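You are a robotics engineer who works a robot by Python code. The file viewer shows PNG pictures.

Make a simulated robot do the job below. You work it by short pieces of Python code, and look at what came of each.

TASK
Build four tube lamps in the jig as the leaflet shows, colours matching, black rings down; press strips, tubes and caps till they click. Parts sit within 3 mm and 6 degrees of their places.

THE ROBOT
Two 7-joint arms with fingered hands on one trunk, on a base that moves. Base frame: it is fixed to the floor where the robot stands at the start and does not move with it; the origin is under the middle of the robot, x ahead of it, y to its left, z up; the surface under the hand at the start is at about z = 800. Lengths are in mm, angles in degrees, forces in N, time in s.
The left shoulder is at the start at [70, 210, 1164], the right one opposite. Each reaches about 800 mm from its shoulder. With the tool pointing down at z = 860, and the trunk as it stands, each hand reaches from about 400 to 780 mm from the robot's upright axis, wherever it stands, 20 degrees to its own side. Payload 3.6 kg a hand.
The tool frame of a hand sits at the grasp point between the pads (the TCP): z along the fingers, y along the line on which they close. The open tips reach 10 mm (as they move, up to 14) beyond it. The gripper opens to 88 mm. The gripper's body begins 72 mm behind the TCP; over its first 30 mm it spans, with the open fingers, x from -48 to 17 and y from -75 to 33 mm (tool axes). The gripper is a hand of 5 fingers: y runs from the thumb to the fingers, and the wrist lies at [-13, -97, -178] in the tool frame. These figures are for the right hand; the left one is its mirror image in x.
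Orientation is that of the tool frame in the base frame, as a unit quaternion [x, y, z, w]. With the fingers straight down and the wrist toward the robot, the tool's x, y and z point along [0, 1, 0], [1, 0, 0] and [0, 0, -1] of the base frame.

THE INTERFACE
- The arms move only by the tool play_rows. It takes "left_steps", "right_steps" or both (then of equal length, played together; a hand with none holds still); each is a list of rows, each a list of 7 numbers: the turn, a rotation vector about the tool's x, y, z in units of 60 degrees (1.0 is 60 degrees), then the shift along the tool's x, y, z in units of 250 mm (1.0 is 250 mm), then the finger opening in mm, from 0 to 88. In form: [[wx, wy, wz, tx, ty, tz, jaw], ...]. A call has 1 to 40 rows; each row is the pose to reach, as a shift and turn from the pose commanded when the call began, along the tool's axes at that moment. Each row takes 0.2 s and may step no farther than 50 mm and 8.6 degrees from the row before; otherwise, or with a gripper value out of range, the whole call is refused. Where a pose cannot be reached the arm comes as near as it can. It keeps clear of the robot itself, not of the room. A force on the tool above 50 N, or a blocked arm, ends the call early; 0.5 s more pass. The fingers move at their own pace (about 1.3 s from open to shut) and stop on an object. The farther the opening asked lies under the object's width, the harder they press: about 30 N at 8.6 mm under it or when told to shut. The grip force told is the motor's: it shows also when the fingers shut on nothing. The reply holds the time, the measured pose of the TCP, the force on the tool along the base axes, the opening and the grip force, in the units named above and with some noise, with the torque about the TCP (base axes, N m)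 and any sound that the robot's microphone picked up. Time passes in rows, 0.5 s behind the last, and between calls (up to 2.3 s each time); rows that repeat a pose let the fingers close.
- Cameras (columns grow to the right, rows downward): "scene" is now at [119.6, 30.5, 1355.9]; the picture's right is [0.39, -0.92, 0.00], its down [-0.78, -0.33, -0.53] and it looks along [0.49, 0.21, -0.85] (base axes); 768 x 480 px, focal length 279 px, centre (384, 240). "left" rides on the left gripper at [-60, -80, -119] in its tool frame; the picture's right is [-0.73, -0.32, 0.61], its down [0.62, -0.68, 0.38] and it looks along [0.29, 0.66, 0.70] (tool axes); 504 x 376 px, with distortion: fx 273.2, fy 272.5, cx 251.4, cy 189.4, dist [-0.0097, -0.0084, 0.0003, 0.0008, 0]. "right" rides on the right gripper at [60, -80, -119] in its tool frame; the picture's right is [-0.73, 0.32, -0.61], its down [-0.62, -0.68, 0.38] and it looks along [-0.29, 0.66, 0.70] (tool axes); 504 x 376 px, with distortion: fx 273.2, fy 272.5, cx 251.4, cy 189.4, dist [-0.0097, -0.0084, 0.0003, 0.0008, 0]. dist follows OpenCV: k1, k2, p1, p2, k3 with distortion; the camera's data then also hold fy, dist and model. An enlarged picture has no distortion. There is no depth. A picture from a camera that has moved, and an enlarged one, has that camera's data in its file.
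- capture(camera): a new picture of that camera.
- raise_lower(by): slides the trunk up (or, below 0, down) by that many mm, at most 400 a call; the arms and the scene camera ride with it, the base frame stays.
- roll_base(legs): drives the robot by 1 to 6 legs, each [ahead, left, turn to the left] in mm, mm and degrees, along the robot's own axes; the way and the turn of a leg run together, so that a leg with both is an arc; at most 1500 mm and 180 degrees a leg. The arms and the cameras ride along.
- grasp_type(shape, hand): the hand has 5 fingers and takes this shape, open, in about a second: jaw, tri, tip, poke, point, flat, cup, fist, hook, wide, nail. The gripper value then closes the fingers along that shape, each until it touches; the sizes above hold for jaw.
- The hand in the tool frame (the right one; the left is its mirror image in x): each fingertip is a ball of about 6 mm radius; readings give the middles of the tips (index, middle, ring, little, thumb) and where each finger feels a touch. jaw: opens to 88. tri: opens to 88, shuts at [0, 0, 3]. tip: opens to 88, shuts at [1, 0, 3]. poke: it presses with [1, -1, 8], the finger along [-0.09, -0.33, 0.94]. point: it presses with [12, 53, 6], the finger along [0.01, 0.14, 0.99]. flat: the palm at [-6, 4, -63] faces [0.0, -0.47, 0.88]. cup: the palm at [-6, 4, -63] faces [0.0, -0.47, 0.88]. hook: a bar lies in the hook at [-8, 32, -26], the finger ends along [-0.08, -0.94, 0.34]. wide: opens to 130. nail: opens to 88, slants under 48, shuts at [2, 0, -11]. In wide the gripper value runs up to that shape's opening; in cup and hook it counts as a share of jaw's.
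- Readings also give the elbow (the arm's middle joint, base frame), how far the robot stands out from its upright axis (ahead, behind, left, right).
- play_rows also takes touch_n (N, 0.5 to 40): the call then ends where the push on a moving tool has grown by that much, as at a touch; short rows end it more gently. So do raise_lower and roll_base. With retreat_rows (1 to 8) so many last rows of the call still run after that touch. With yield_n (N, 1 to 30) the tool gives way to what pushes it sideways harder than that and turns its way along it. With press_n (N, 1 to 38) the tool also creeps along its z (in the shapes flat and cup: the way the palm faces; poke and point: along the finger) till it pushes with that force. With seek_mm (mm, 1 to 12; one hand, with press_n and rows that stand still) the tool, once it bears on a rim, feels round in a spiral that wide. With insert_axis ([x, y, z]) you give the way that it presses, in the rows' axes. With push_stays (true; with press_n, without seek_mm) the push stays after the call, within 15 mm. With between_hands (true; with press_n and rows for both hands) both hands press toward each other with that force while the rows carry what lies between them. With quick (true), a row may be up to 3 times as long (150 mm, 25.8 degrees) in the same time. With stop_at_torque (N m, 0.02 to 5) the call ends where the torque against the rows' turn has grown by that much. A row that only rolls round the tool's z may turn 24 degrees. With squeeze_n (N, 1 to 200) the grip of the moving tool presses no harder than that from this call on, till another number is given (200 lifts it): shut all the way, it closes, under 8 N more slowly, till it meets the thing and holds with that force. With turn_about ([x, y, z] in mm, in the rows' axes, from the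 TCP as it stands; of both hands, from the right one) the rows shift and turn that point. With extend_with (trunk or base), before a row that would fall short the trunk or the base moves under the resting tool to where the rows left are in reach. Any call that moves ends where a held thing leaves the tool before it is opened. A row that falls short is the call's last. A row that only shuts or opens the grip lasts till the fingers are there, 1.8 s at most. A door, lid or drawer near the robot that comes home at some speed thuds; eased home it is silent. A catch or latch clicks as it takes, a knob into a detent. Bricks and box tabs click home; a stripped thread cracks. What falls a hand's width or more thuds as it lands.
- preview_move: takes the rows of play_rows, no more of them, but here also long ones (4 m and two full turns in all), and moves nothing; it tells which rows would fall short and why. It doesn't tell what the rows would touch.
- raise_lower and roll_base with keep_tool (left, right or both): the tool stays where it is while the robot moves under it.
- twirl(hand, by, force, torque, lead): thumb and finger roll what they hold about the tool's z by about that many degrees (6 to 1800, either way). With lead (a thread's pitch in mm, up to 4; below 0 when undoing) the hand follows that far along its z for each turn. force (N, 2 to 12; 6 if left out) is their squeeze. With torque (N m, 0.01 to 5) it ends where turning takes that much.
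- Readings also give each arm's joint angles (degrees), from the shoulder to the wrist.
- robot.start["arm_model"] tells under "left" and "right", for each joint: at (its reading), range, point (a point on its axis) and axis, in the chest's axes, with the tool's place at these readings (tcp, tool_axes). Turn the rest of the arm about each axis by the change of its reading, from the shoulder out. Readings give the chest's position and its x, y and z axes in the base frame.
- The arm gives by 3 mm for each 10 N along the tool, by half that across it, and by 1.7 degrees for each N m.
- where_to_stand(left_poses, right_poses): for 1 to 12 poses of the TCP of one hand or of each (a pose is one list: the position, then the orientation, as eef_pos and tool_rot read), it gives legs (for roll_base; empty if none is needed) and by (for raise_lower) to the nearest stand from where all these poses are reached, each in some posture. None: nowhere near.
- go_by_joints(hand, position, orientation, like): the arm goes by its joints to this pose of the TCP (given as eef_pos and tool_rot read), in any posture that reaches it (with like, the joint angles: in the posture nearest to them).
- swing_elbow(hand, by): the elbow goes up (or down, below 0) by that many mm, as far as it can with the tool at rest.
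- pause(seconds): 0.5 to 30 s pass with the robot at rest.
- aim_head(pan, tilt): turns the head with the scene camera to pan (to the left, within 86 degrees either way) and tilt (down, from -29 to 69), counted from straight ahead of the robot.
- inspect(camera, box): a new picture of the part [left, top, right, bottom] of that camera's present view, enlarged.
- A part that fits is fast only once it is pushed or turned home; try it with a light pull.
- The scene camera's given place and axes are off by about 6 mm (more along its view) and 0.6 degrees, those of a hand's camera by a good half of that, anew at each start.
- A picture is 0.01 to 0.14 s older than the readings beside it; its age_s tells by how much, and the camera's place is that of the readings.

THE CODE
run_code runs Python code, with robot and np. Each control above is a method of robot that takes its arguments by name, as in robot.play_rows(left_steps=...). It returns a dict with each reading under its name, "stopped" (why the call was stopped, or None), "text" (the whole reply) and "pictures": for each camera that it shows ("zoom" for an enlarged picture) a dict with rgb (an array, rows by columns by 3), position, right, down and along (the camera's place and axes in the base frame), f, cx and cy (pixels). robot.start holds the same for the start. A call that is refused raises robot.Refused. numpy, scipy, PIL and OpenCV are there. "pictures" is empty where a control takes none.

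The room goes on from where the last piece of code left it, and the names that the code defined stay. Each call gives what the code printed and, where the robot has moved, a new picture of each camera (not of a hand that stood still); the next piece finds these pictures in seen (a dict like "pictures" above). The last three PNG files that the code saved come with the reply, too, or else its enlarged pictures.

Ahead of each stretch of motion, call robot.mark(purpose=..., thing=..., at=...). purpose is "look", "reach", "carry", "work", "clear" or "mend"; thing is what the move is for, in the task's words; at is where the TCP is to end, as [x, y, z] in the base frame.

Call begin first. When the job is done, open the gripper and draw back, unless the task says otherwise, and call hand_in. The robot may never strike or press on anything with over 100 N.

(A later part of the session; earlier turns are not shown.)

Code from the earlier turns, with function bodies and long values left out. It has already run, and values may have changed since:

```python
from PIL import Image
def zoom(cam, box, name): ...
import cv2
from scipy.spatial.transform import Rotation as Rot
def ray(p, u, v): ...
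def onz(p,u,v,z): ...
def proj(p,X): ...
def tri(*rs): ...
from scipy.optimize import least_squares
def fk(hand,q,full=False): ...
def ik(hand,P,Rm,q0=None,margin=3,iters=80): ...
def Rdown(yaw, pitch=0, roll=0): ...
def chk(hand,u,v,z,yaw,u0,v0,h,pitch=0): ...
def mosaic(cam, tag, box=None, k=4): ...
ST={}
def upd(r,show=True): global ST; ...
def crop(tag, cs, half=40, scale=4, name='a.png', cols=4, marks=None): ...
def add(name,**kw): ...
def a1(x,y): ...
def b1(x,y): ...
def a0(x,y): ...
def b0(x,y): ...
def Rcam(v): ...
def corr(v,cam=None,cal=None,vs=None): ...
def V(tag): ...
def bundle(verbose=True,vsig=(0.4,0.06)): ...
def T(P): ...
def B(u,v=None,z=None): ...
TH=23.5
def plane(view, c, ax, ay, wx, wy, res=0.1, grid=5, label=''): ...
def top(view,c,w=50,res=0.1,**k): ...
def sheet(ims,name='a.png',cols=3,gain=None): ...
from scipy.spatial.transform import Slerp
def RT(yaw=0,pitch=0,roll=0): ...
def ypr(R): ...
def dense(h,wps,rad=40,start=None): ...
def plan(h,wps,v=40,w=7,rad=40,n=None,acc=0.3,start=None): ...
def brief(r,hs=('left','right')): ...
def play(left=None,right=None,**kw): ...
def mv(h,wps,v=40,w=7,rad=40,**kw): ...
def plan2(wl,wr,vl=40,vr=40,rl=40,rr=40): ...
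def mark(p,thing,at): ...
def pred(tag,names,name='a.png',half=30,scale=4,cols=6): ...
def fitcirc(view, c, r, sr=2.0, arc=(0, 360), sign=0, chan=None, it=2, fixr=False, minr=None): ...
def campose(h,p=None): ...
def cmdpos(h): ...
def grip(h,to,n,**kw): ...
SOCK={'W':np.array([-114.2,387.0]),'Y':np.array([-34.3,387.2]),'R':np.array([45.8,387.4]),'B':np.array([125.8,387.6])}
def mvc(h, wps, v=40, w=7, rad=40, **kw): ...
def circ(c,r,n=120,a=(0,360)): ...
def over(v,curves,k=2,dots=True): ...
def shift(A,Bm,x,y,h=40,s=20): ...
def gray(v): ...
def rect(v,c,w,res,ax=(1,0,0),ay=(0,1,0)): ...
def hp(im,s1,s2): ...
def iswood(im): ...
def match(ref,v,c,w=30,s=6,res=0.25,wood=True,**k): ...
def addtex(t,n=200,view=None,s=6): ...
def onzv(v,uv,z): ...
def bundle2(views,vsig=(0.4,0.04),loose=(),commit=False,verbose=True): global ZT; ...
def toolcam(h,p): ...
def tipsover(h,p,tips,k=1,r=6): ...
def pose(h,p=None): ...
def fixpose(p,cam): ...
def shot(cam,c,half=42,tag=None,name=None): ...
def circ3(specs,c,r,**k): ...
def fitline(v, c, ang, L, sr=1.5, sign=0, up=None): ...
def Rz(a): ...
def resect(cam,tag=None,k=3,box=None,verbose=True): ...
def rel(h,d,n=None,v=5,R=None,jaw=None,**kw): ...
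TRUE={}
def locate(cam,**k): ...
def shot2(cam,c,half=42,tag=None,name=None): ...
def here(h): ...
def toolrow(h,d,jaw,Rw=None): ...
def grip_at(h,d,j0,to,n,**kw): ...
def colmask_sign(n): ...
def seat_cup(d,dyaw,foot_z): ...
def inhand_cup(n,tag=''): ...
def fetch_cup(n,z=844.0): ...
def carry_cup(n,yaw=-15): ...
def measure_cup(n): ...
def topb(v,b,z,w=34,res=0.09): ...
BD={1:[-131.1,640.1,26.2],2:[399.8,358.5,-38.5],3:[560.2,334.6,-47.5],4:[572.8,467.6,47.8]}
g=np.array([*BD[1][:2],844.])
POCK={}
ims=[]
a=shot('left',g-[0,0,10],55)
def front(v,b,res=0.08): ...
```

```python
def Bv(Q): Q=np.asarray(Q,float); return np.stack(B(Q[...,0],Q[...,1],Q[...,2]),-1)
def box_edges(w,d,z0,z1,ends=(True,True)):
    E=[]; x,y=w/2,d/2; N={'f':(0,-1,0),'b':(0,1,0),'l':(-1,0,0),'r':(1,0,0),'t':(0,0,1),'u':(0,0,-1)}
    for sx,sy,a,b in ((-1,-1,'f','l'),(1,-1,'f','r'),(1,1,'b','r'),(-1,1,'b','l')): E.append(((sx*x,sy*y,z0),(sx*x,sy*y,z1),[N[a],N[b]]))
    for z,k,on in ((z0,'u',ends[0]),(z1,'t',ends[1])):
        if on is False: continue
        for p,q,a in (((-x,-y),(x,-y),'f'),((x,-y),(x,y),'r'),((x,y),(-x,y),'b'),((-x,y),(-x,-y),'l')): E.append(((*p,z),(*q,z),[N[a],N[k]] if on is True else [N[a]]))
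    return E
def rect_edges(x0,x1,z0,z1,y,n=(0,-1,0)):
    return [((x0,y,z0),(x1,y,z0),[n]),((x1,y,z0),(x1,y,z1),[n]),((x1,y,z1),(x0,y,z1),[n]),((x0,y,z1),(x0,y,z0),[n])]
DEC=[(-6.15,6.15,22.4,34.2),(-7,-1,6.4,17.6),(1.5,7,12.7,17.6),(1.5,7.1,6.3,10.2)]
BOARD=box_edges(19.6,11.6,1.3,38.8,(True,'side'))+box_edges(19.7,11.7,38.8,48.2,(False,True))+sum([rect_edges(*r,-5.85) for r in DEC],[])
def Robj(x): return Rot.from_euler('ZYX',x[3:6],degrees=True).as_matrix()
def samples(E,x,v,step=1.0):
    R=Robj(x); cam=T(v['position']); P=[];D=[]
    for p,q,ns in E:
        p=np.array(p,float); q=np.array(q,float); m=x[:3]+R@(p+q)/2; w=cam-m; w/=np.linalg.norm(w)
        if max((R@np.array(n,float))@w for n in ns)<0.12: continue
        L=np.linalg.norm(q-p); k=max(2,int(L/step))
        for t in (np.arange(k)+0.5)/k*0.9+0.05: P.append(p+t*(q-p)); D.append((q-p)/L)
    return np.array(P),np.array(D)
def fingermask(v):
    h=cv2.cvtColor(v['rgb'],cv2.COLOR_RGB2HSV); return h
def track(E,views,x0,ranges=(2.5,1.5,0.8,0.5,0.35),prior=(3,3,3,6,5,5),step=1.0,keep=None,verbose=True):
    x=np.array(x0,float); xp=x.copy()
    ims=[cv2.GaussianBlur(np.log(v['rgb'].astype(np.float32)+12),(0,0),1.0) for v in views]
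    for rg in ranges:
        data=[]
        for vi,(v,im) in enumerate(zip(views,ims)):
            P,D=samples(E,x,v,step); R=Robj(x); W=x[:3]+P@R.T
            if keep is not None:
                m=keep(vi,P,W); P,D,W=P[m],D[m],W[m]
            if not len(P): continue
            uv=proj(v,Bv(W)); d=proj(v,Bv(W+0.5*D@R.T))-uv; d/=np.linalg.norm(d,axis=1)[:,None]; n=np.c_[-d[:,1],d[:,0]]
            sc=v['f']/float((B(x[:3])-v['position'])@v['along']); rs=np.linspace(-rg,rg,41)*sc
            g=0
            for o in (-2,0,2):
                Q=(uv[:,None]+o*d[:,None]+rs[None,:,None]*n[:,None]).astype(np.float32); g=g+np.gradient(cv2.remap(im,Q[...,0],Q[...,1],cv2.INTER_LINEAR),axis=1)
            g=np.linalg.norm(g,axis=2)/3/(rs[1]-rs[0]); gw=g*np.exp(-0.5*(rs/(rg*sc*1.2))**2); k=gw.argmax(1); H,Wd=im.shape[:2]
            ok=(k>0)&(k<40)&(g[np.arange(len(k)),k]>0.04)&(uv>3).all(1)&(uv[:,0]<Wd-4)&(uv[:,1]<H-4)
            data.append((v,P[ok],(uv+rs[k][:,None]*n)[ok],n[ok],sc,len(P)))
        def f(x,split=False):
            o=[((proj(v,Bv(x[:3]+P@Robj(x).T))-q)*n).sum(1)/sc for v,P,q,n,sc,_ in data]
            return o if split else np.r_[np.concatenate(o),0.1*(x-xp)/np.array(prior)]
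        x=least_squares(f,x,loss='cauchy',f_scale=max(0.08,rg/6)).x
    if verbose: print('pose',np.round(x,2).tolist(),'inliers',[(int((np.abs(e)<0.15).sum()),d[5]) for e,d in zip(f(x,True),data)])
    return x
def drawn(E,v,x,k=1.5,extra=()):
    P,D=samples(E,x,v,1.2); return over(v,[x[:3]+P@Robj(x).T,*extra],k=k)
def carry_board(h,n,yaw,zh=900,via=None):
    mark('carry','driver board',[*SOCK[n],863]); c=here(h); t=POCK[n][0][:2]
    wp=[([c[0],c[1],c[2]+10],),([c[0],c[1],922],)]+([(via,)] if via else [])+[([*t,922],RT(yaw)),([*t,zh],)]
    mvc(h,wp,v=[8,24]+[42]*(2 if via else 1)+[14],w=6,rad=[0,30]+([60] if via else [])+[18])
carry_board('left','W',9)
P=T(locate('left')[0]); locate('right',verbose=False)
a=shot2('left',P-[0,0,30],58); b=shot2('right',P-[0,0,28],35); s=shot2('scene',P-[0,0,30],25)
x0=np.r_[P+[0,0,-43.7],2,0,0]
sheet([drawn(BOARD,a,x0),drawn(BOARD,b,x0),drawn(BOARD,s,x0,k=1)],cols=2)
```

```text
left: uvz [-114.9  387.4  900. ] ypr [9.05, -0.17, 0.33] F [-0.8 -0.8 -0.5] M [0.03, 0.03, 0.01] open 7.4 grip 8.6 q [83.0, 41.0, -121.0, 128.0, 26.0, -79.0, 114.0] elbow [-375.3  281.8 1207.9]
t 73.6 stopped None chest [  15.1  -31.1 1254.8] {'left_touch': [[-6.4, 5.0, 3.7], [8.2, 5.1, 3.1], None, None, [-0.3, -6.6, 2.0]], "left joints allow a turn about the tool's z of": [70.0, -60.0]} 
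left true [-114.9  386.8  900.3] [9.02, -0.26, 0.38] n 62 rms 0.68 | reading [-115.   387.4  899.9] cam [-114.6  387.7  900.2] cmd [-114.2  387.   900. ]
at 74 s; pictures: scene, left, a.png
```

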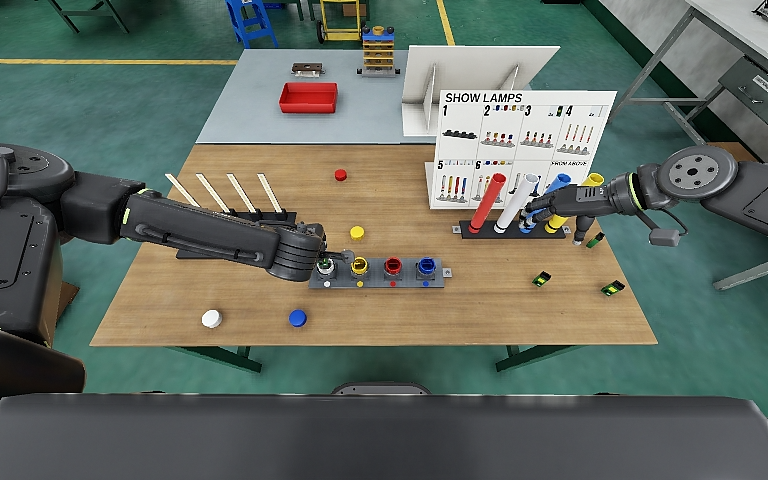

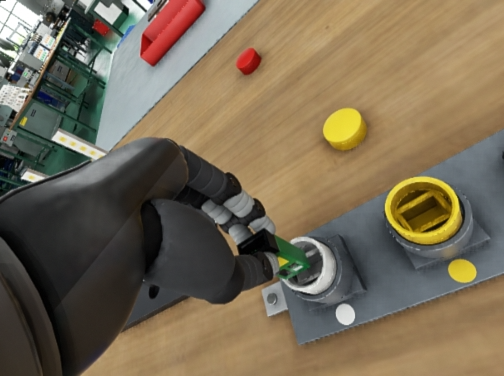

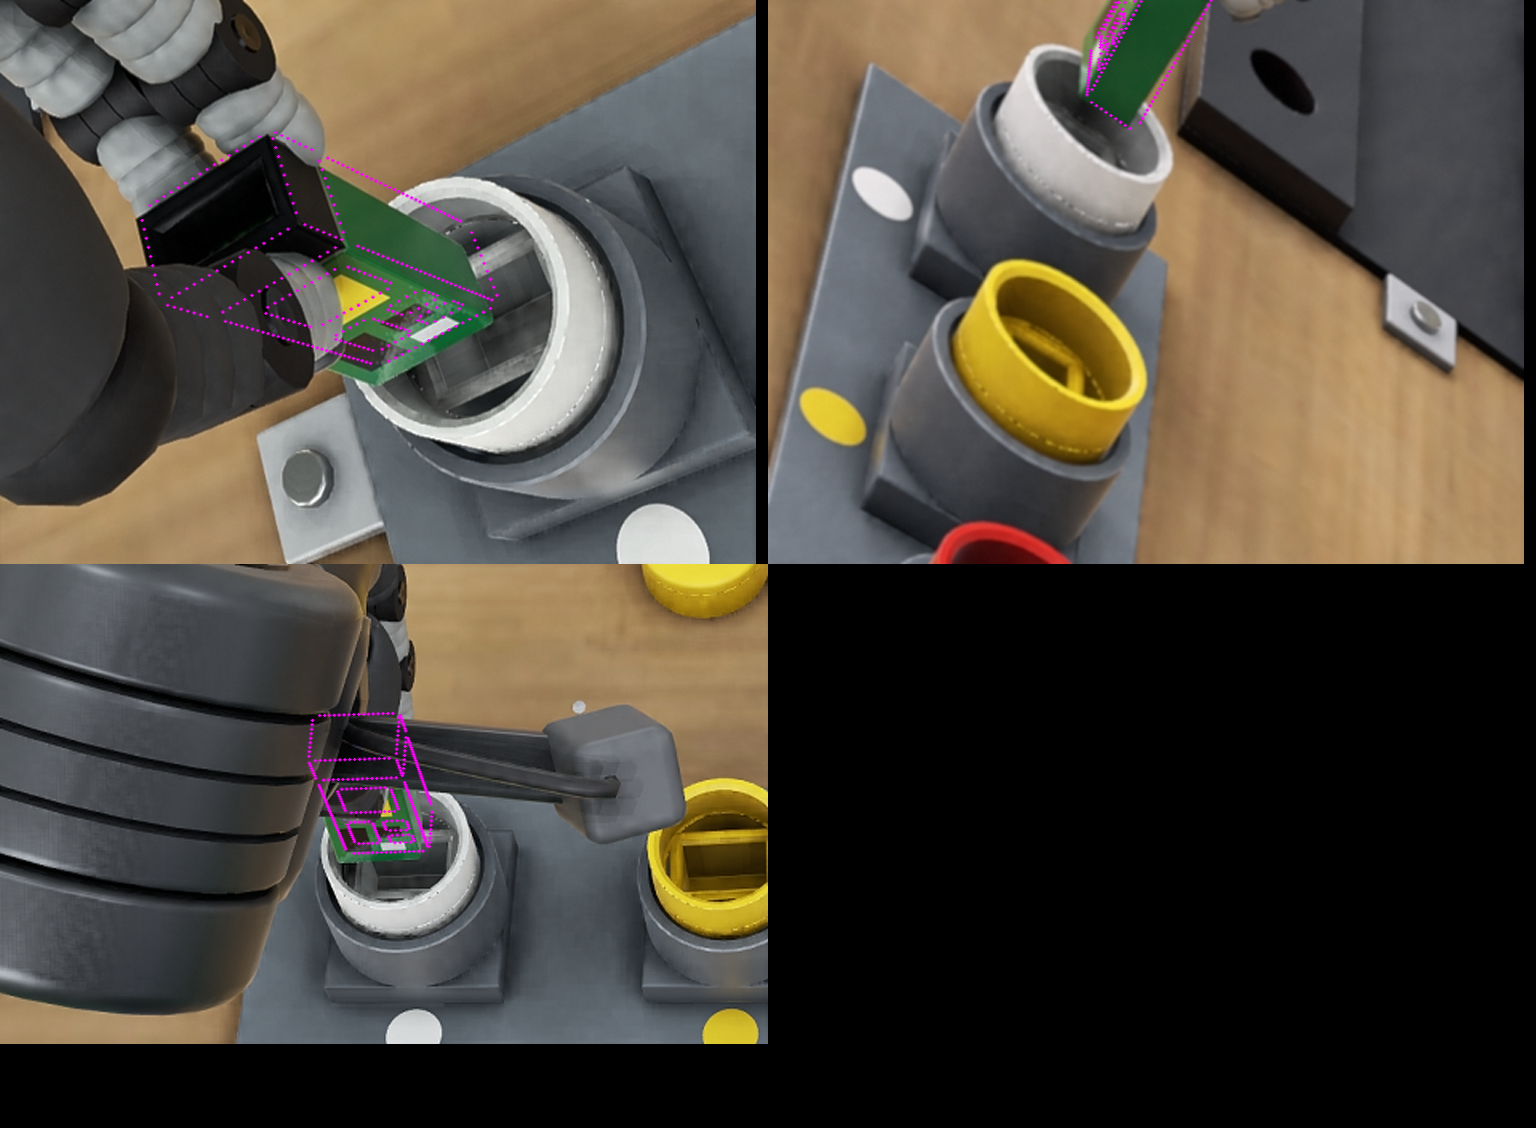

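```python
def score(E,views,x,keep=None):
    s=0
    for vi,v in enumerate(views):
        im=cv2.GaussianBlur(np.log(v['rgb'].astype(np.float32)+12),(0,0),1.5); P,D=samples(E,x,v); R=Robj(x); W=x[:3]+P@R.T
        if not len(P): continue
        uv=proj(v,Bv(W)); d=proj(v,Bv(W+0.5*D@R.T))-uv; d/=np.linalg.norm(d,axis=1)[:,None]; n=np.c_[-d[:,1],d[:,0]]
        f=lambda q: cv2.remap(im,q[None,:,0].astype(np.float32),q[None,:,1].astype(np.float32),cv2.INTER_LINEAR,borderMode=cv2.BORDER_REPLICATE)[0]
        s+=np.minimum(np.linalg.norm(f(uv+1.5*n)-f(uv-1.5*n),axis=1),0.6).sum()
    return s
def multitrack(E,views,x0,H=48,n=14,sb=2.0,st=1.0,syaw=4,sz=1.5,seed=0,**k):
    rng=np.random.default_rng(seed); out=[]
    for i in range(n):
        x=np.array(x0,float)
        if i:
            db=rng.normal(0,sb,2); dt=rng.normal(0,st,2); x[:2]+=db; x[2]+=rng.normal(0,sz); x[3]+=rng.normal(0,syaw)
            x[4]+=np.degrees((dt[0]-db[0])/H); x[5]-=np.degrees((dt[1]-db[1])/H)
        try: y=track(E,views,x,verbose=False,**k); out.append((score(E,views,y),y))
        except Exception as e: pass
    out.sort(key=lambda o:-o[0]); print([(round(s_),np.round(y,1).tolist()) for s_,y in out[:3]])
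    return track(E,views,out[0][1],ranges=(0.5,0.35),**{a:b for a,b in k.items() if a!='ranges'})
x=multitrack(BOARD,[a,b,s],np.r_[P+[-2,-2,-43.7],2,2,-2])
sheet([drawn(BOARD,a,x),drawn(BOARD,b,x)],cols=2)
print('pocket',POCK['W'],'top',x[:3]+Robj(x)@[0,0,48.2],'tcp',P)
```

```text
[(345, [-117.3, 385.1, 855.2, 4.1, 1.5, -2.4]), (345, [-117.3, 385.0, 855.2, 4.3, 1.6, -2.4]), (345, [-117.3, 385.0, 855.2, 4.1, 1.6, -2.5])]
pose [-117.33, 385.04, 855.18, 4.12, 1.55, -2.4] inliers [(221, 372), (119, 372), (222, 372)]
pocket (array([-114.8,  386.9,  851.7]), 2.24) top [-116.2  387.1  903.3] tcp [-114.9  386.8  900.3]
at 74 s; pictures: a.png
```

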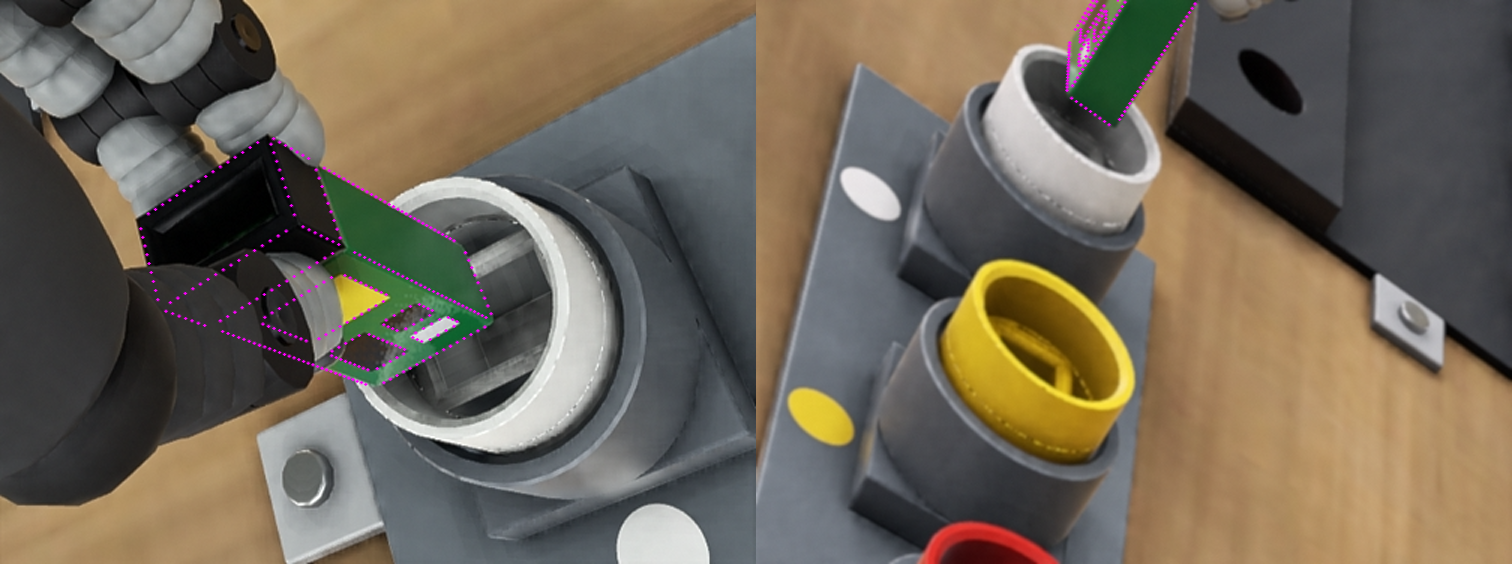

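```python
RBT=Rz(TH-90)   # table axes -> base axes
def aligned(h,x,Ptrue,txy,tyaw,z=None):
    # hand pose (as a change from the present estimate) that stands the held part upright at txy, its foot at height z
    D=Rz(tyaw)@Robj(x).T; z=x[2] if z is None else z
    Pn=np.r_[txy,z]+D@(Ptrue-x[:3]); P,R=pose(h)
    return T(P)+(Pn-Ptrue), RBT@D@RBT.T@R
print(RBT@[1,0,0],B(1,0,0))
def seat_board(h,n,x,P,yaw,zf=815):
    t1,R1=aligned(h,x,P,POCK[n][0][:2],yaw,z=min(x[2],852.5)); t2=t1.copy(); t2[2]-=min(x[2],852.5)-zf
    return mv(h,[(t1,R1),(t2,)],v=[2.5,5],w=1.8,rad=1,touch_n=5)
r=seat_board('left','W',x,P,1.0)
```

```text
[ 0.4 -0.9  0. ] [ 0.4 -0.9  0. ]
left: uvz [-112.6  388.   863.4] ypr [6.19, 2.24, -1.59] F [-0.4  0.2  1.1] M [-0.02, 0.02, 0.02] open 7.2 grip 9.1 q [77.0, 40.0, -124.0, 124.0, 15.0, -75.0, 117.0] elbow [-372.   280.7 1185.9]
t 77.0 stopped stopped in row 13 (left hand): the force on the tool changed by as much as was asked; the commanded pose now lies on the row's line, as far along as the tool got chest [  16.6  -31.6 1256. ] {'left_touch': [[-7.6, 5.2, 4.0], [8.6, 5.7, 2.1], None, None, [1.1, -7.6, 3.3]], "left joints allow a turn about the tool's z of": [70.0, -50.0], 'stopped in row 13 (left hand)': "the force on the tool changed by as much as was asked; the commanded pose now lies on the row's line, as far along as the tool got"}
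at 77 s; pictures: scene, left
```

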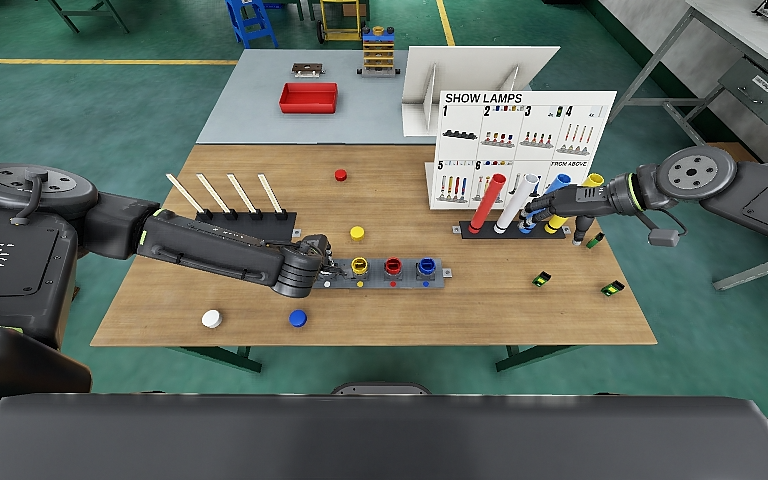

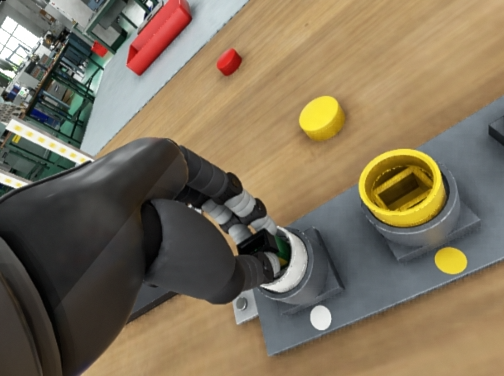

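```python
def check_board(h,n,other):
    P=T(locate(h)[0]); locate(other,verbose=False); c=np.array([*SOCK[n],856])
    a=shot2(h,c,45); b=shot2(other,c,30)
    x=multitrack(BOARD,[a,b],np.r_[POCK[n][0][:2],818.7,1,0,0],n=8,sb=0.4,st=0.6,syaw=2,sz=0.8,keep=lambda vi,Pp,W:W[:,2]>845,prior=(0.4,0.4,3,6,2,2))
    print('top',x[:3]+Robj(x)@[0,0,48.2]); sheet([drawn(BOARD,a,x),drawn(BOARD,b,x)],cols=2); return x
x=check_board('left','W','right')
```

```text
left true [-112.2  387.1  863.7] [6.2, 2.15, -1.64] n 53 rms 0.66 | reading [-112.5  387.8  863.1] cam [-113.   388.7  864.5] cmd [-112.8  387.5  862.3]
[(179, [-114.7, 387.4, 819.3, 1.0, 1.7, 0.3]), (179, [-114.8, 387.6, 819.3, 0.9, 1.8, 0.6]), (178, [-114.8, 387.6, 819.3, 0.9, 1.8, 0.6])]
pose [-114.76, 387.51, 819.31, 1.07, 1.78, 0.51] inliers [(97, 182), (125, 182)]
top [-113.3  387.1  867.5]
at 77 s; pictures: scene, a.png
```

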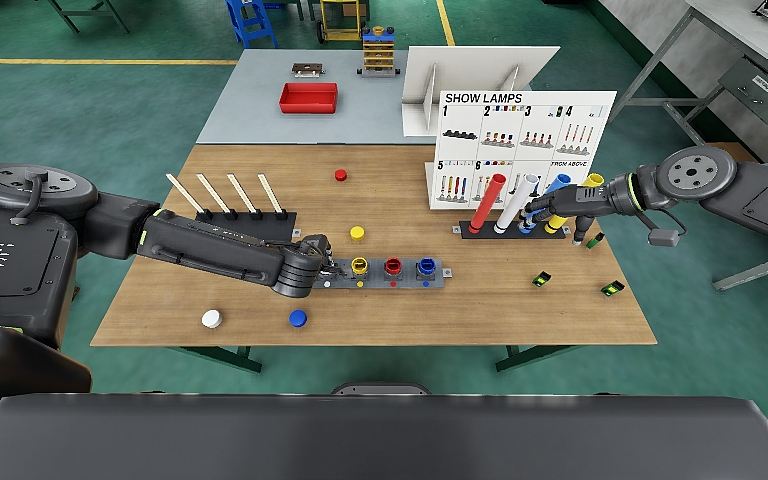

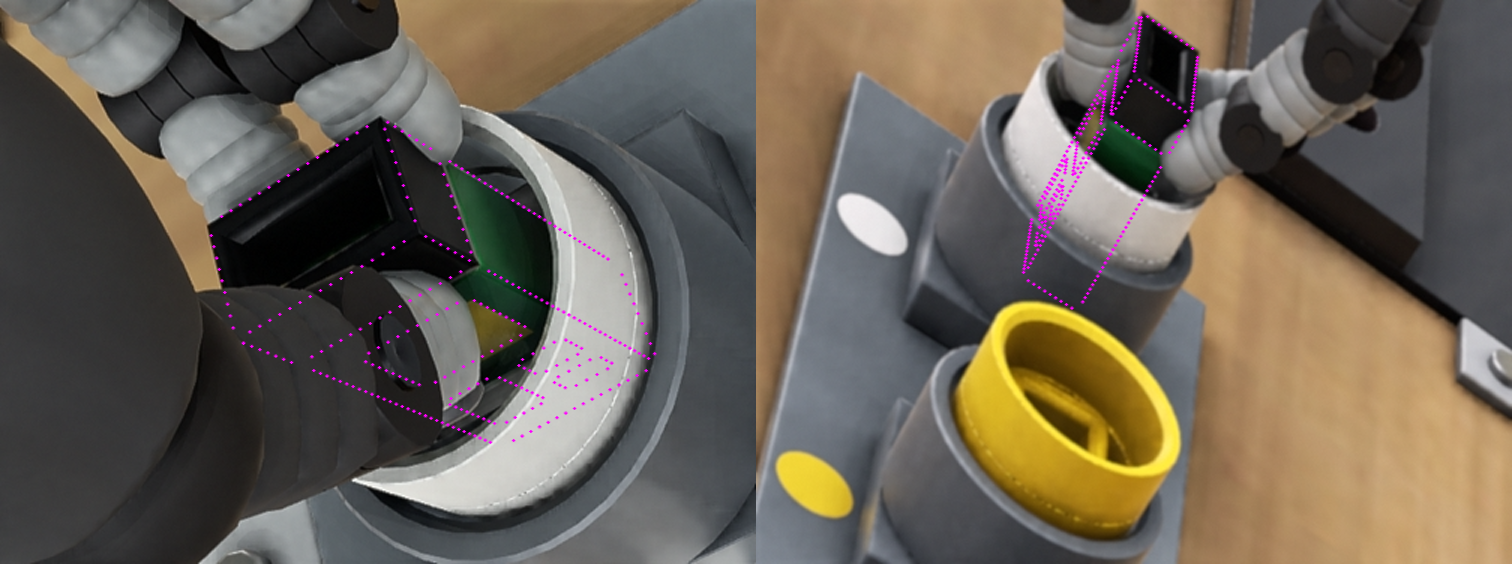

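```python
def pv(h,wp,**k):
    rows=plan(h,wp,v=50,w=8.4,rad=25,acc=1.0); t=robot.preview_move(**{h+'_steps':rows[:40]})['text'].split('\n'+h+' fing')[0]; print(len(rows),t); return t.startswith('every')
for i,yaw,jy,n in ((4,47.8,0,'Y'),(4,-42.2,90,'B'),(4,-42.2,-90,'B'),(2,-38.5,0,'Y'),(3,-47.5,0,'R')):
    g=np.array([*BD[i][:2],843.5]); print(i,yaw,jy)
    pv('right',[([g[0],g[1],920],RT(yaw)),(g,),([g[0],g[1],920],),([*SOCK[n],920],RT(jy)),([*SOCK[n],862],)])
pv('left',[([-113,387,930],),([-325,380,1000],RT(-65))])
```

```text
4 47.8 0
22 right hand would fall short: row 7, 21, 22 (row 7: the arm is stretched; short by 19.0 mm and 0.0 degrees; the last pose is in reach with the trunk moved by -100.0 mm; with extend_with the robot looks for a place from which the rows are in reach)
4 -42.2 90
33 every row is in reach
4 -42.2 -90
27 right hand would fall short: row 25, 26, 27 (row 25: joint 6, 7 at its end (1 is at the shoulder); short by 36.0 mm and 4.0 degrees; another posture of the arm reaches the last pose; with extend_with the robot looks for a place from which the rows are in reach)
2 -38.5 0
26 right hand would fall short: row 24, 25, 26 (row 24: the arm would meet the other arm; short by 6.0 mm and 1.0 degrees; the last pose is in reach with the trunk moved by -100.0 mm; with extend_with the robot looks for a place from which the rows are in reach)
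3 -47.5 0
28 every row is in reach
11 every row is in reach
at 77 s; pictures: scene
```

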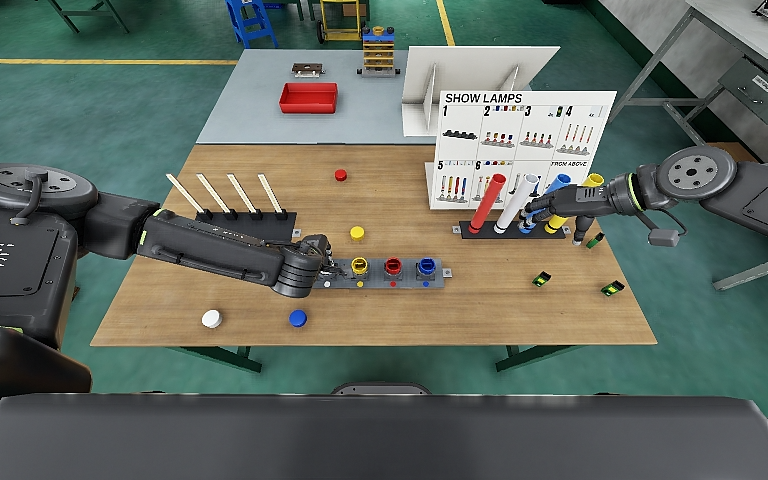

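```python
for roll in (-8,-12):
  for n in 'RB':
    g=np.array([*BD[4][:2],844.5]); print(roll,n)
    pv('right',[([g[0],g[1],920],RT(47.8,0,roll)),(g,),([g[0],g[1],920],),([*SOCK[n],920],RT(0,0,roll)),([*SOCK[n],862],)])
def ikT(h,P,R,q0=None):
    Rch=np.array(ST['chest axes']).T; q,e,pts=ik(h,Rch.T@(B(P)-np.array(ST['chest position'])),Rch.T@R,q0 if q0 is not None else ST[h+'_joint angles'],iters=200)
    return q.round(0),round(e,1),T(np.array(ST['chest position'])+Rch@pts[3]).round(0)
for roll in (0,-8,-12):
    print(roll,ikT('right',[*BD[4][:2],844.5],RT(47.8,0,roll)))
    for n in 'YRB': print('  ',n,ikT('right',[*SOCK[n],862],RT(0,0,roll)))
```

```text
-8 R
21 every row is in reach
-8 B
19 every row is in reach
-12 R
21 every row is in reach
-12 B
19 every row is in reach
0 (array([  61.,   54., -102.,   23.,  160.,  -63., -105.]), np.float64(10.8), array([ 435.,  228., 1133.]))
   Y (array([  80.,    4., -122.,  103.,   34.,  -77.,  120.]), np.float64(0.1), array([ 227.,  334., 1186.]))
   R (array([  76.,   21., -119.,  114.,   25.,  -78.,  114.]), np.float64(0.0), array([ 318.,  317., 1170.]))
   B (array([  65.,   41., -108.,  121.,   16.,  -75.,   99.]), np.float64(0.2), array([ 410.,  256., 1142.]))
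-8 (array([  62.,   59., -103.,   32.,  161.,  -54., -109.]), np.float64(0.2), array([ 478.,  192., 1163.]))
   Y (array([  86.,   -5., -128.,   99.,   45.,  -76.,  121.]), np.float64(0.0), array([ 180.,  336., 1218.]))
   R (array([  88.,    8., -131.,  111.,   37.,  -76.,  122.]), np.float64(0.0), array([ 254.,  340., 1224.]))
   B (array([  82.,   29., -126.,  119.,   25.,  -78.,  111.]), np.float64(0.0), array([ 359.,  308., 1197.]))
-12 (array([  63.,   63., -104.,   41.,  161.,  -46., -111.]), np.float64(0.0), array([ 491.,  176., 1174.]))
   Y (array([  88.,   -9., -130.,   96.,   50.,  -77.,  119.]), np.float64(0.0), array([ 161.,  333., 1226.]))
   R (array([  91.,    3., -135.,  109.,   42.,  -76.,  123.]), np.float64(0.0), array([ 227.,  342., 1239.]))
   B (array([  88.,   21., -134.,  118.,   30.,  -78.,  117.]), np.float64(0.2), array([ 323.,  326., 1226.]))
at 77 s; pictures: scene
```

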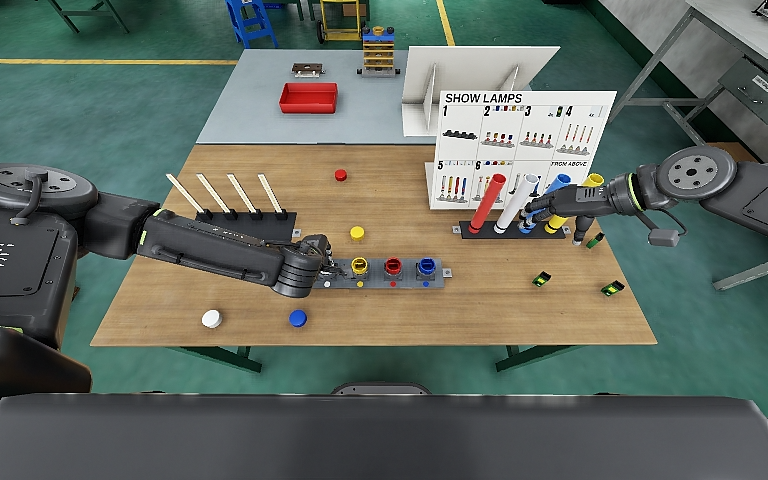

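```python
mark('clear','driver board',[-325,380,1000])
play(left=[[0,0,0,0,0,0,30.]])
r=upd(robot.grasp_type(shape='tri',hand='right'),False)
g=np.array([*BD[4][:2],844.5]); c=here('left')
mark('reach','driver board',g)
wl=[([c[0],c[1],915],None,34),([-325,380,1000],RT(-65),40)]
wr=[([505,385,950],RT(55,0,-6),50),([g[0],g[1],895],RT(47.8,0,-10),36),([g[0],g[1],880],None,34)]
n=max(len(plan('left',wl,[22,45],rad=25)),len(plan('right',wr,[45,35,15],rad=[60,10])))
rl=plan('left',wl,[22,45],rad=25,n=n); rr=plan('right',wr,[45,35,15],rad=[60,10],n=n)
t=robot.preview_move(left_steps=rl,right_steps=rr)['text'].split('\nleft fing')[0]; print(n,t)
if t.startswith('every'):
    play(rl,rr)
    o=locate('right'); a=shot2('right',g-[0,0,15],50)
    sheet([a['rgb'],topb(a,BD[4],848.2)],cols=2,gain=0.7)
```

```text
left: uvz [-112.   386.6  862.4] ypr [6.22, 2.14, -1.56] F [-0.3 -0.1  0.4] M [-0.05, 0.0, 0.0] open 31.7 grip 0.1 q [77.0, 40.0, -124.0, 124.0, 15.0, -75.0, 117.0] elbow [-370.9  277.7 1184.2]
t 78.7 stopped None chest [  16.9  -31.6 1256.1] {'left_mean force': [0.22, 0.41, 0.52], 'right_mean force': [0.07, 0.01, -0.07], "left joints allow a turn about the tool's z of": [70.0, -50.0]} 
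16 every row is in reach
left: uvz [-324.   381.6 1000.1] ypr [-64.97, 0.13, 0.02] F [0.5 0.3 0.1] M [0.0, 0.01, -0.02] open 40.1 grip 0.1 q [106.0, 88.0, -120.0, 110.0, 117.0, -51.0, -57.0] elbow [-501.9   77.3 1251. ]
right: uvz [571.8 468.1 880.1] ypr [47.85, -0.03, -10.22] F [-0.2  0.1 -0.2] M [-0.03, 0.01, -0.04] open 35.0 grip 0.0 q [67.0, 67.0, -101.0, 47.0, 152.0, -48.0, -103.0] elbow [ 500.2  162.6 1194.7]
t 84.0 stopped None chest [  16.2  -31.8 1255.9] {"left joints allow a turn about the tool's z of": [70.0, -100.0], "right joints allow a turn about the tool's z of": [40.0, -20.0]} 
right true [571.7 467.7 880.5] [47.81, -0.04, -10.19] n 12 rms 0.96 | reading [571.9 467.9 880.2] cam [571.4 468.7 879.7] cmd [571.8 467.8 881.3]
at 84 s; pictures: scene, right, left, a.png
```

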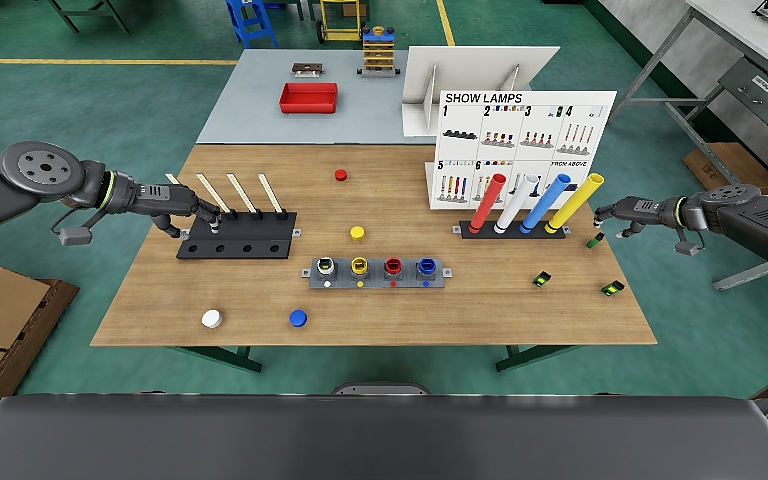

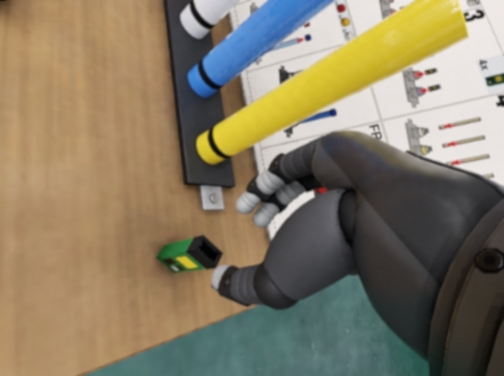

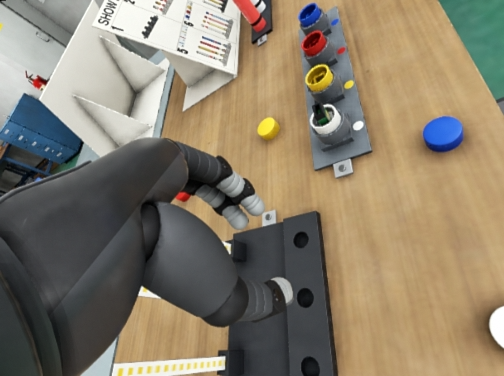

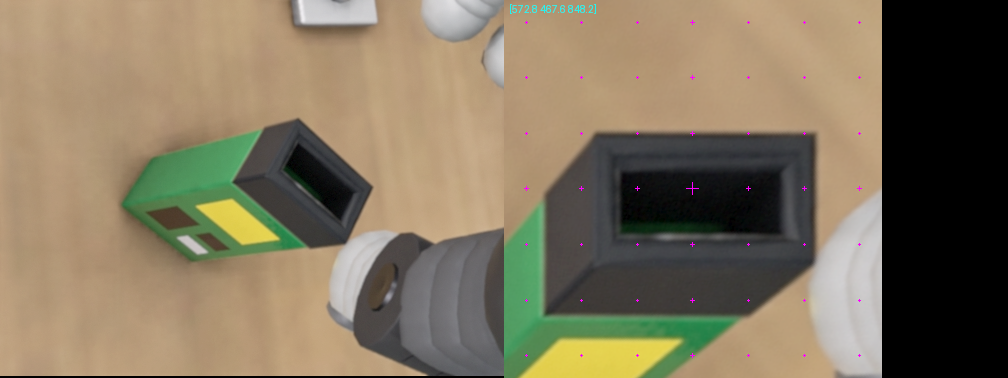

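```python
def true_pose(h):
    o=TRUE[h][1] if h in TRUE and TRUE[h][0]==ST['time'] else None
    return T(o[0]) if o is not None else T(pose(h)[0])
def goto_true(h,target,R=None,jaw=None,v=15,**kw):
    return mv(h,[(T(pose(h)[0])+np.array(target,float)-true_pose(h),R,jaw)],v=v,**kw)
x=track(BOARD,[a],np.r_[BD[4][:2],800,BD[4][2],0,0],prior=(3,3,0.02,4,0.02,0.02))
g=np.r_[x[:2],844.3]+0.5*np.array([np.cos(np.radians(x[3])),np.sin(np.radians(x[3])),0])*-1
goto_true('right',g,RT(x[3],0,-10),32)
o=locate('right'); print('target-tcp',g-true_pose('right'))
a=shot2('right',g-[0,0,15],55); x=track(BOARD,[a],x,prior=(3,3,0.02,4,0.02,0.02)); print('board-tcp',x[:3]+[0,0,48.2]-true_pose('right'))
Image.fromarray(drawn(BOARD,a,x)).save('a.png')
```

```text
pose [574.41, 467.68, 800.0, 48.37, -0.0, -0.36] inliers [(294, 372)]
right: uvz [573.9 467.7 844.8] ypr [48.28, 0.02, -10.03] F [ 0.7 -0.5  0.3] M [0.0, 0.0, 0.03] open 33.0 grip 0.1 q [56.0, 61.0, -87.0, 36.0, 148.0, -52.0, -107.0] elbow [ 481.5  175.5 1156.8]
t 85.7 stopped None chest [  15.9  -31.8 1254. ] {"right joints allow a turn about the tool's z of": [40.0, -10.0]} 
right true [574.1 467.3 845.5] [48.38, 0.06, -10.01] n 6 rms 2.03 | reading [574.  467.8 844.8] cam [573.8 467.1 844.6] cmd [574.4 467.8 845. ]
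target-tcp [-0.  -0.  -1.2]
pose [574.49, 468.18, 799.38, 47.56, -0.0, -0.52] inliers [(293, 372)]
board-tcp [0.4 0.9 2.1]
at 86 s; pictures: scene, right, a.png
```

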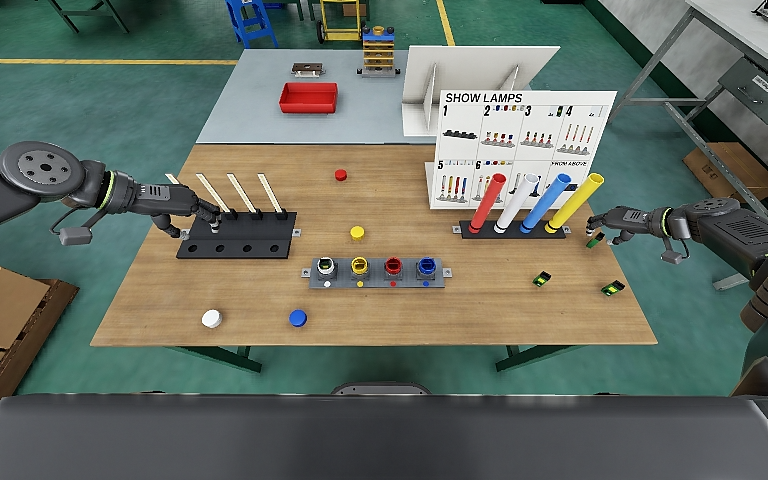

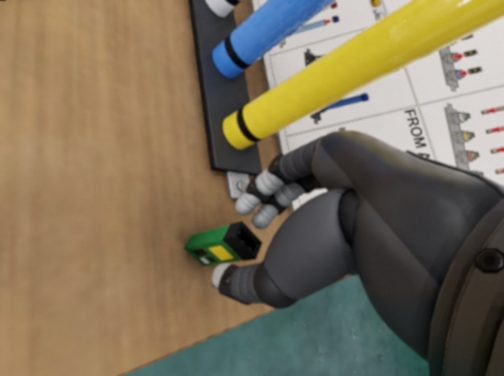

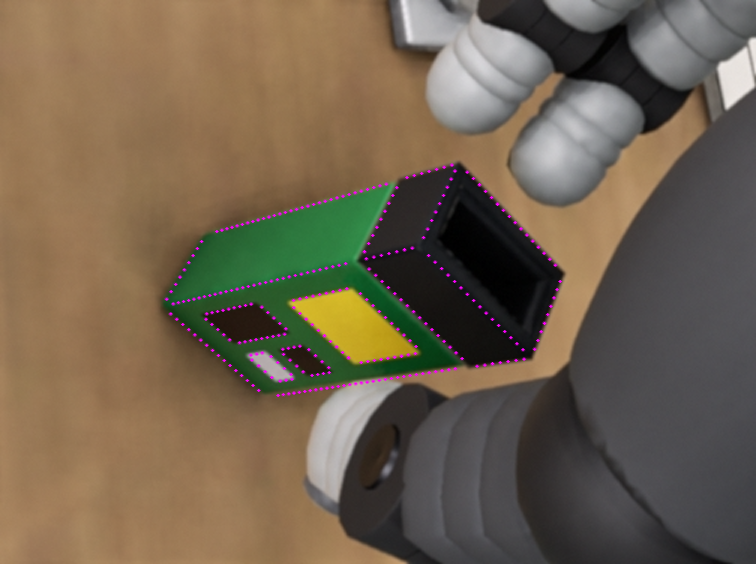

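```python
grip_at('right',[0.1,0.4,-1.5],28,0,9)
P=T(pose('right')[0]); a=shot('right',g-[0,0,15],55); xg=track(BOARD,[a],x,prior=(3,3,1,6,3,3))
def carry_board(h,n,xg,zh=901,via=None):
    mark('carry','driver board',[*SOCK[n],863]); c=here(h); t=POCK[n][0][:2]; R=Rz(POCK[n][1]*0.4-xg[3])@pose(h)[1]
    wp=[([c[0],c[1],c[2]+10],),([c[0],c[1],930],)]
    if via: wp.append((via,Slerp([0,1],Rot.from_matrix([pose(h)[1],R]))(0.35).as_matrix()))
    wp+=[([*t,930],R),([*t,zh],)]
    mvc(h,wp,v=[8,24]+[42]*(2 if via else 1)+[14],w=6,rad=[0,30]+([60] if via else [])+[20])
def measure_board(h,other,n):
    P=T(locate(h)[0]); locate(other,verbose=False)
    a=shot2(h,P-[0,0,30],58); b=shot2(other,P-[0,0,25],35); s=shot2('scene',P-[0,0,30],25)
    x=multitrack(BOARD,[a,b],np.r_[P+[0,0,-44.5],0,0,0],n=20)
    sheet([drawn(BOARD,a,x,k=1.2),drawn(BOARD,b,x,k=1.2),drawn(BOARD,s,x,k=0.9)],cols=3)
    print('foot-pocket',x[:2]-POCK[n][0][:2],'top-tcp',x[:3]+Robj(x)@[0,0,48.2]-P); return x,P
carry_board('right','B',xg,via=[490,395,930])
x,P=measure_board('right','left','B')
```

```text
right: uvz [574.1 466.9 842.9] ypr [48.27, -0.04, -10.1] F [ 0.3 -0.8  0. ] M [0.01, -0.01, -0.01] open 8.3 grip 9.3 q [55.0, 61.0, -87.0, 35.0, 149.0, -53.0, -107.0] elbow [ 480.3  176.3 1160.1]
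t 87.4 stopped None chest [  16.   -31.6 1254. ] {'right_touch': [[7.8, 5.6, 2.9], [-6.3, 5.2, 2.8], None, None, [0.0, -6.8, 1.7]], "right joints allow a turn about the tool's z of": [40.0, 0.0]} 
tips [[6.7, 9.4, 3.5], [-7.4, 8.7, 2.8], [-21.5, -5.9, -48.2], [-29.8, -6.9, -53.0], [-0.2, -11.0, 2.1]]
pose [575.05, 469.98, 798.34, 46.26, -2.84, 1.41] inliers [(184, 372)]
right: uvz [125.9 385.2 901.9] ypr [2.45, -0.05, -9.82] F [0.  0.3 0.1] M [-0.01, 0.01, -0.03] open 7.4 grip 9.4 q [90.0, 29.0, -128.0, 125.0, 30.0, -79.0, 109.0] elbow [ 357.3  310.6 1236.1]
t 92.7 stopped None chest [  13.7  -31.2 1255.1] {'right_touch': [[7.6, 4.5, 2.9], [-8.2, 4.2, 3.0], None, None, [-0.2, -7.6, 2.0]], "right joints allow a turn about the tool's z of": [70.0, -60.0]} 
right true [125.7 384.9 901.4] [2.44, -0.05, -9.86] n 59 rms 0.65 | reading [125.6 384.9 902.1] cam [126.6 385.8 901.2] cmd [125.6 386.  901.7]
[(238, [124.9, 383.1, 856.3, 1.8, 2.2, -1.9]), (238, [124.9, 383.1, 856.3, 1.8, 2.2, -1.9]), (237, [124.9, 383.1, 856.2, 1.8, 2.2, -1.9])]
pose [124.88, 383.09, 856.32, 1.71, 2.18, -1.86] inliers [(248, 372), (72, 372)]
foot-pocket [-0.9 -3.2] top-tcp [ 0.9 -0.2  3.1]
at 93 s; pictures: scene, right
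```

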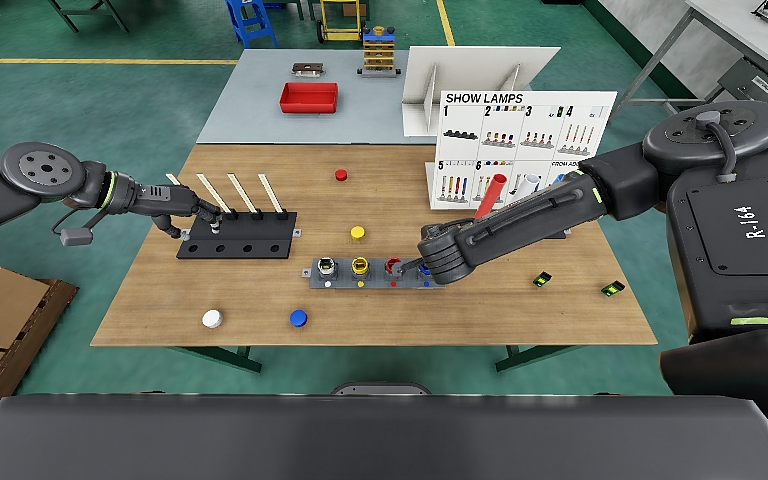

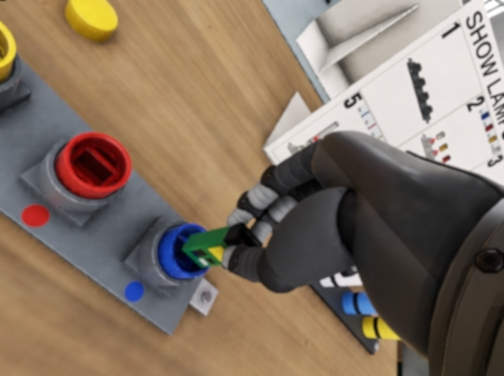

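View /workdir/runs/start0/a.png

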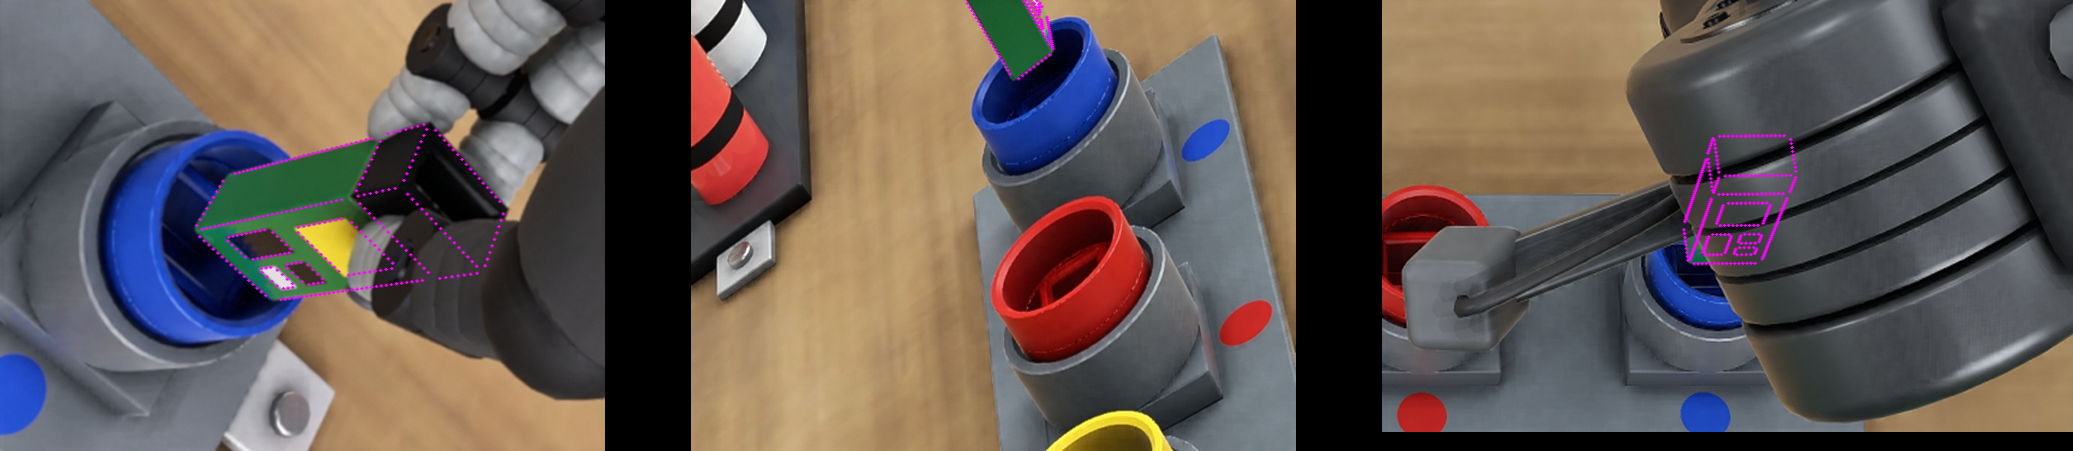

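```python
r=seat_board('right','B',x,P,0.1)
x=check_board('right','B','left')
```

```text
right: uvz [126.1 388.9 862.2] ypr [0.54, 1.77, -12.1] F [-0.9 -0.1  3.1] M [-0.03, -0.05, -0.02] open 7.5 grip 8.9 q [87.0, 23.0, -134.0, 119.0, 27.0, -79.0, 117.0] elbow [ 328.8  323.8 1220.5]
t 95.6 stopped None chest [  14.4  -30.8 1258.6] {'right_touch': [[7.9, 5.3, 3.0], [-8.1, 4.4, 3.8], None, None, [-0.2, -7.9, 2.6]], "right joints allow a turn about the tool's z of": [70.0, -70.0]} 
right true [125.6 388.  862.9] [0.52, 1.8, -11.99] n 45 rms 0.56 | reading [126.2 388.7 862.4] cam [125.7 389.4 861.7] cmd [125.1 387.8 860.3]
[(186, [125.3, 387.2, 819.4, -0.6, 0.6, 0.3]), (186, [125.2, 387.1, 819.3, -0.4, 0.6, 0.3]), (186, [125.2, 387.0, 819.3, -0.4, 0.7, 0.1])]
pose [125.22, 387.22, 819.35, -0.54, 0.66, 0.36] inliers [(99, 182), (108, 182)]
top [125.8 386.9 867.5]
at 96 s; pictures: scene, right, a.png
```

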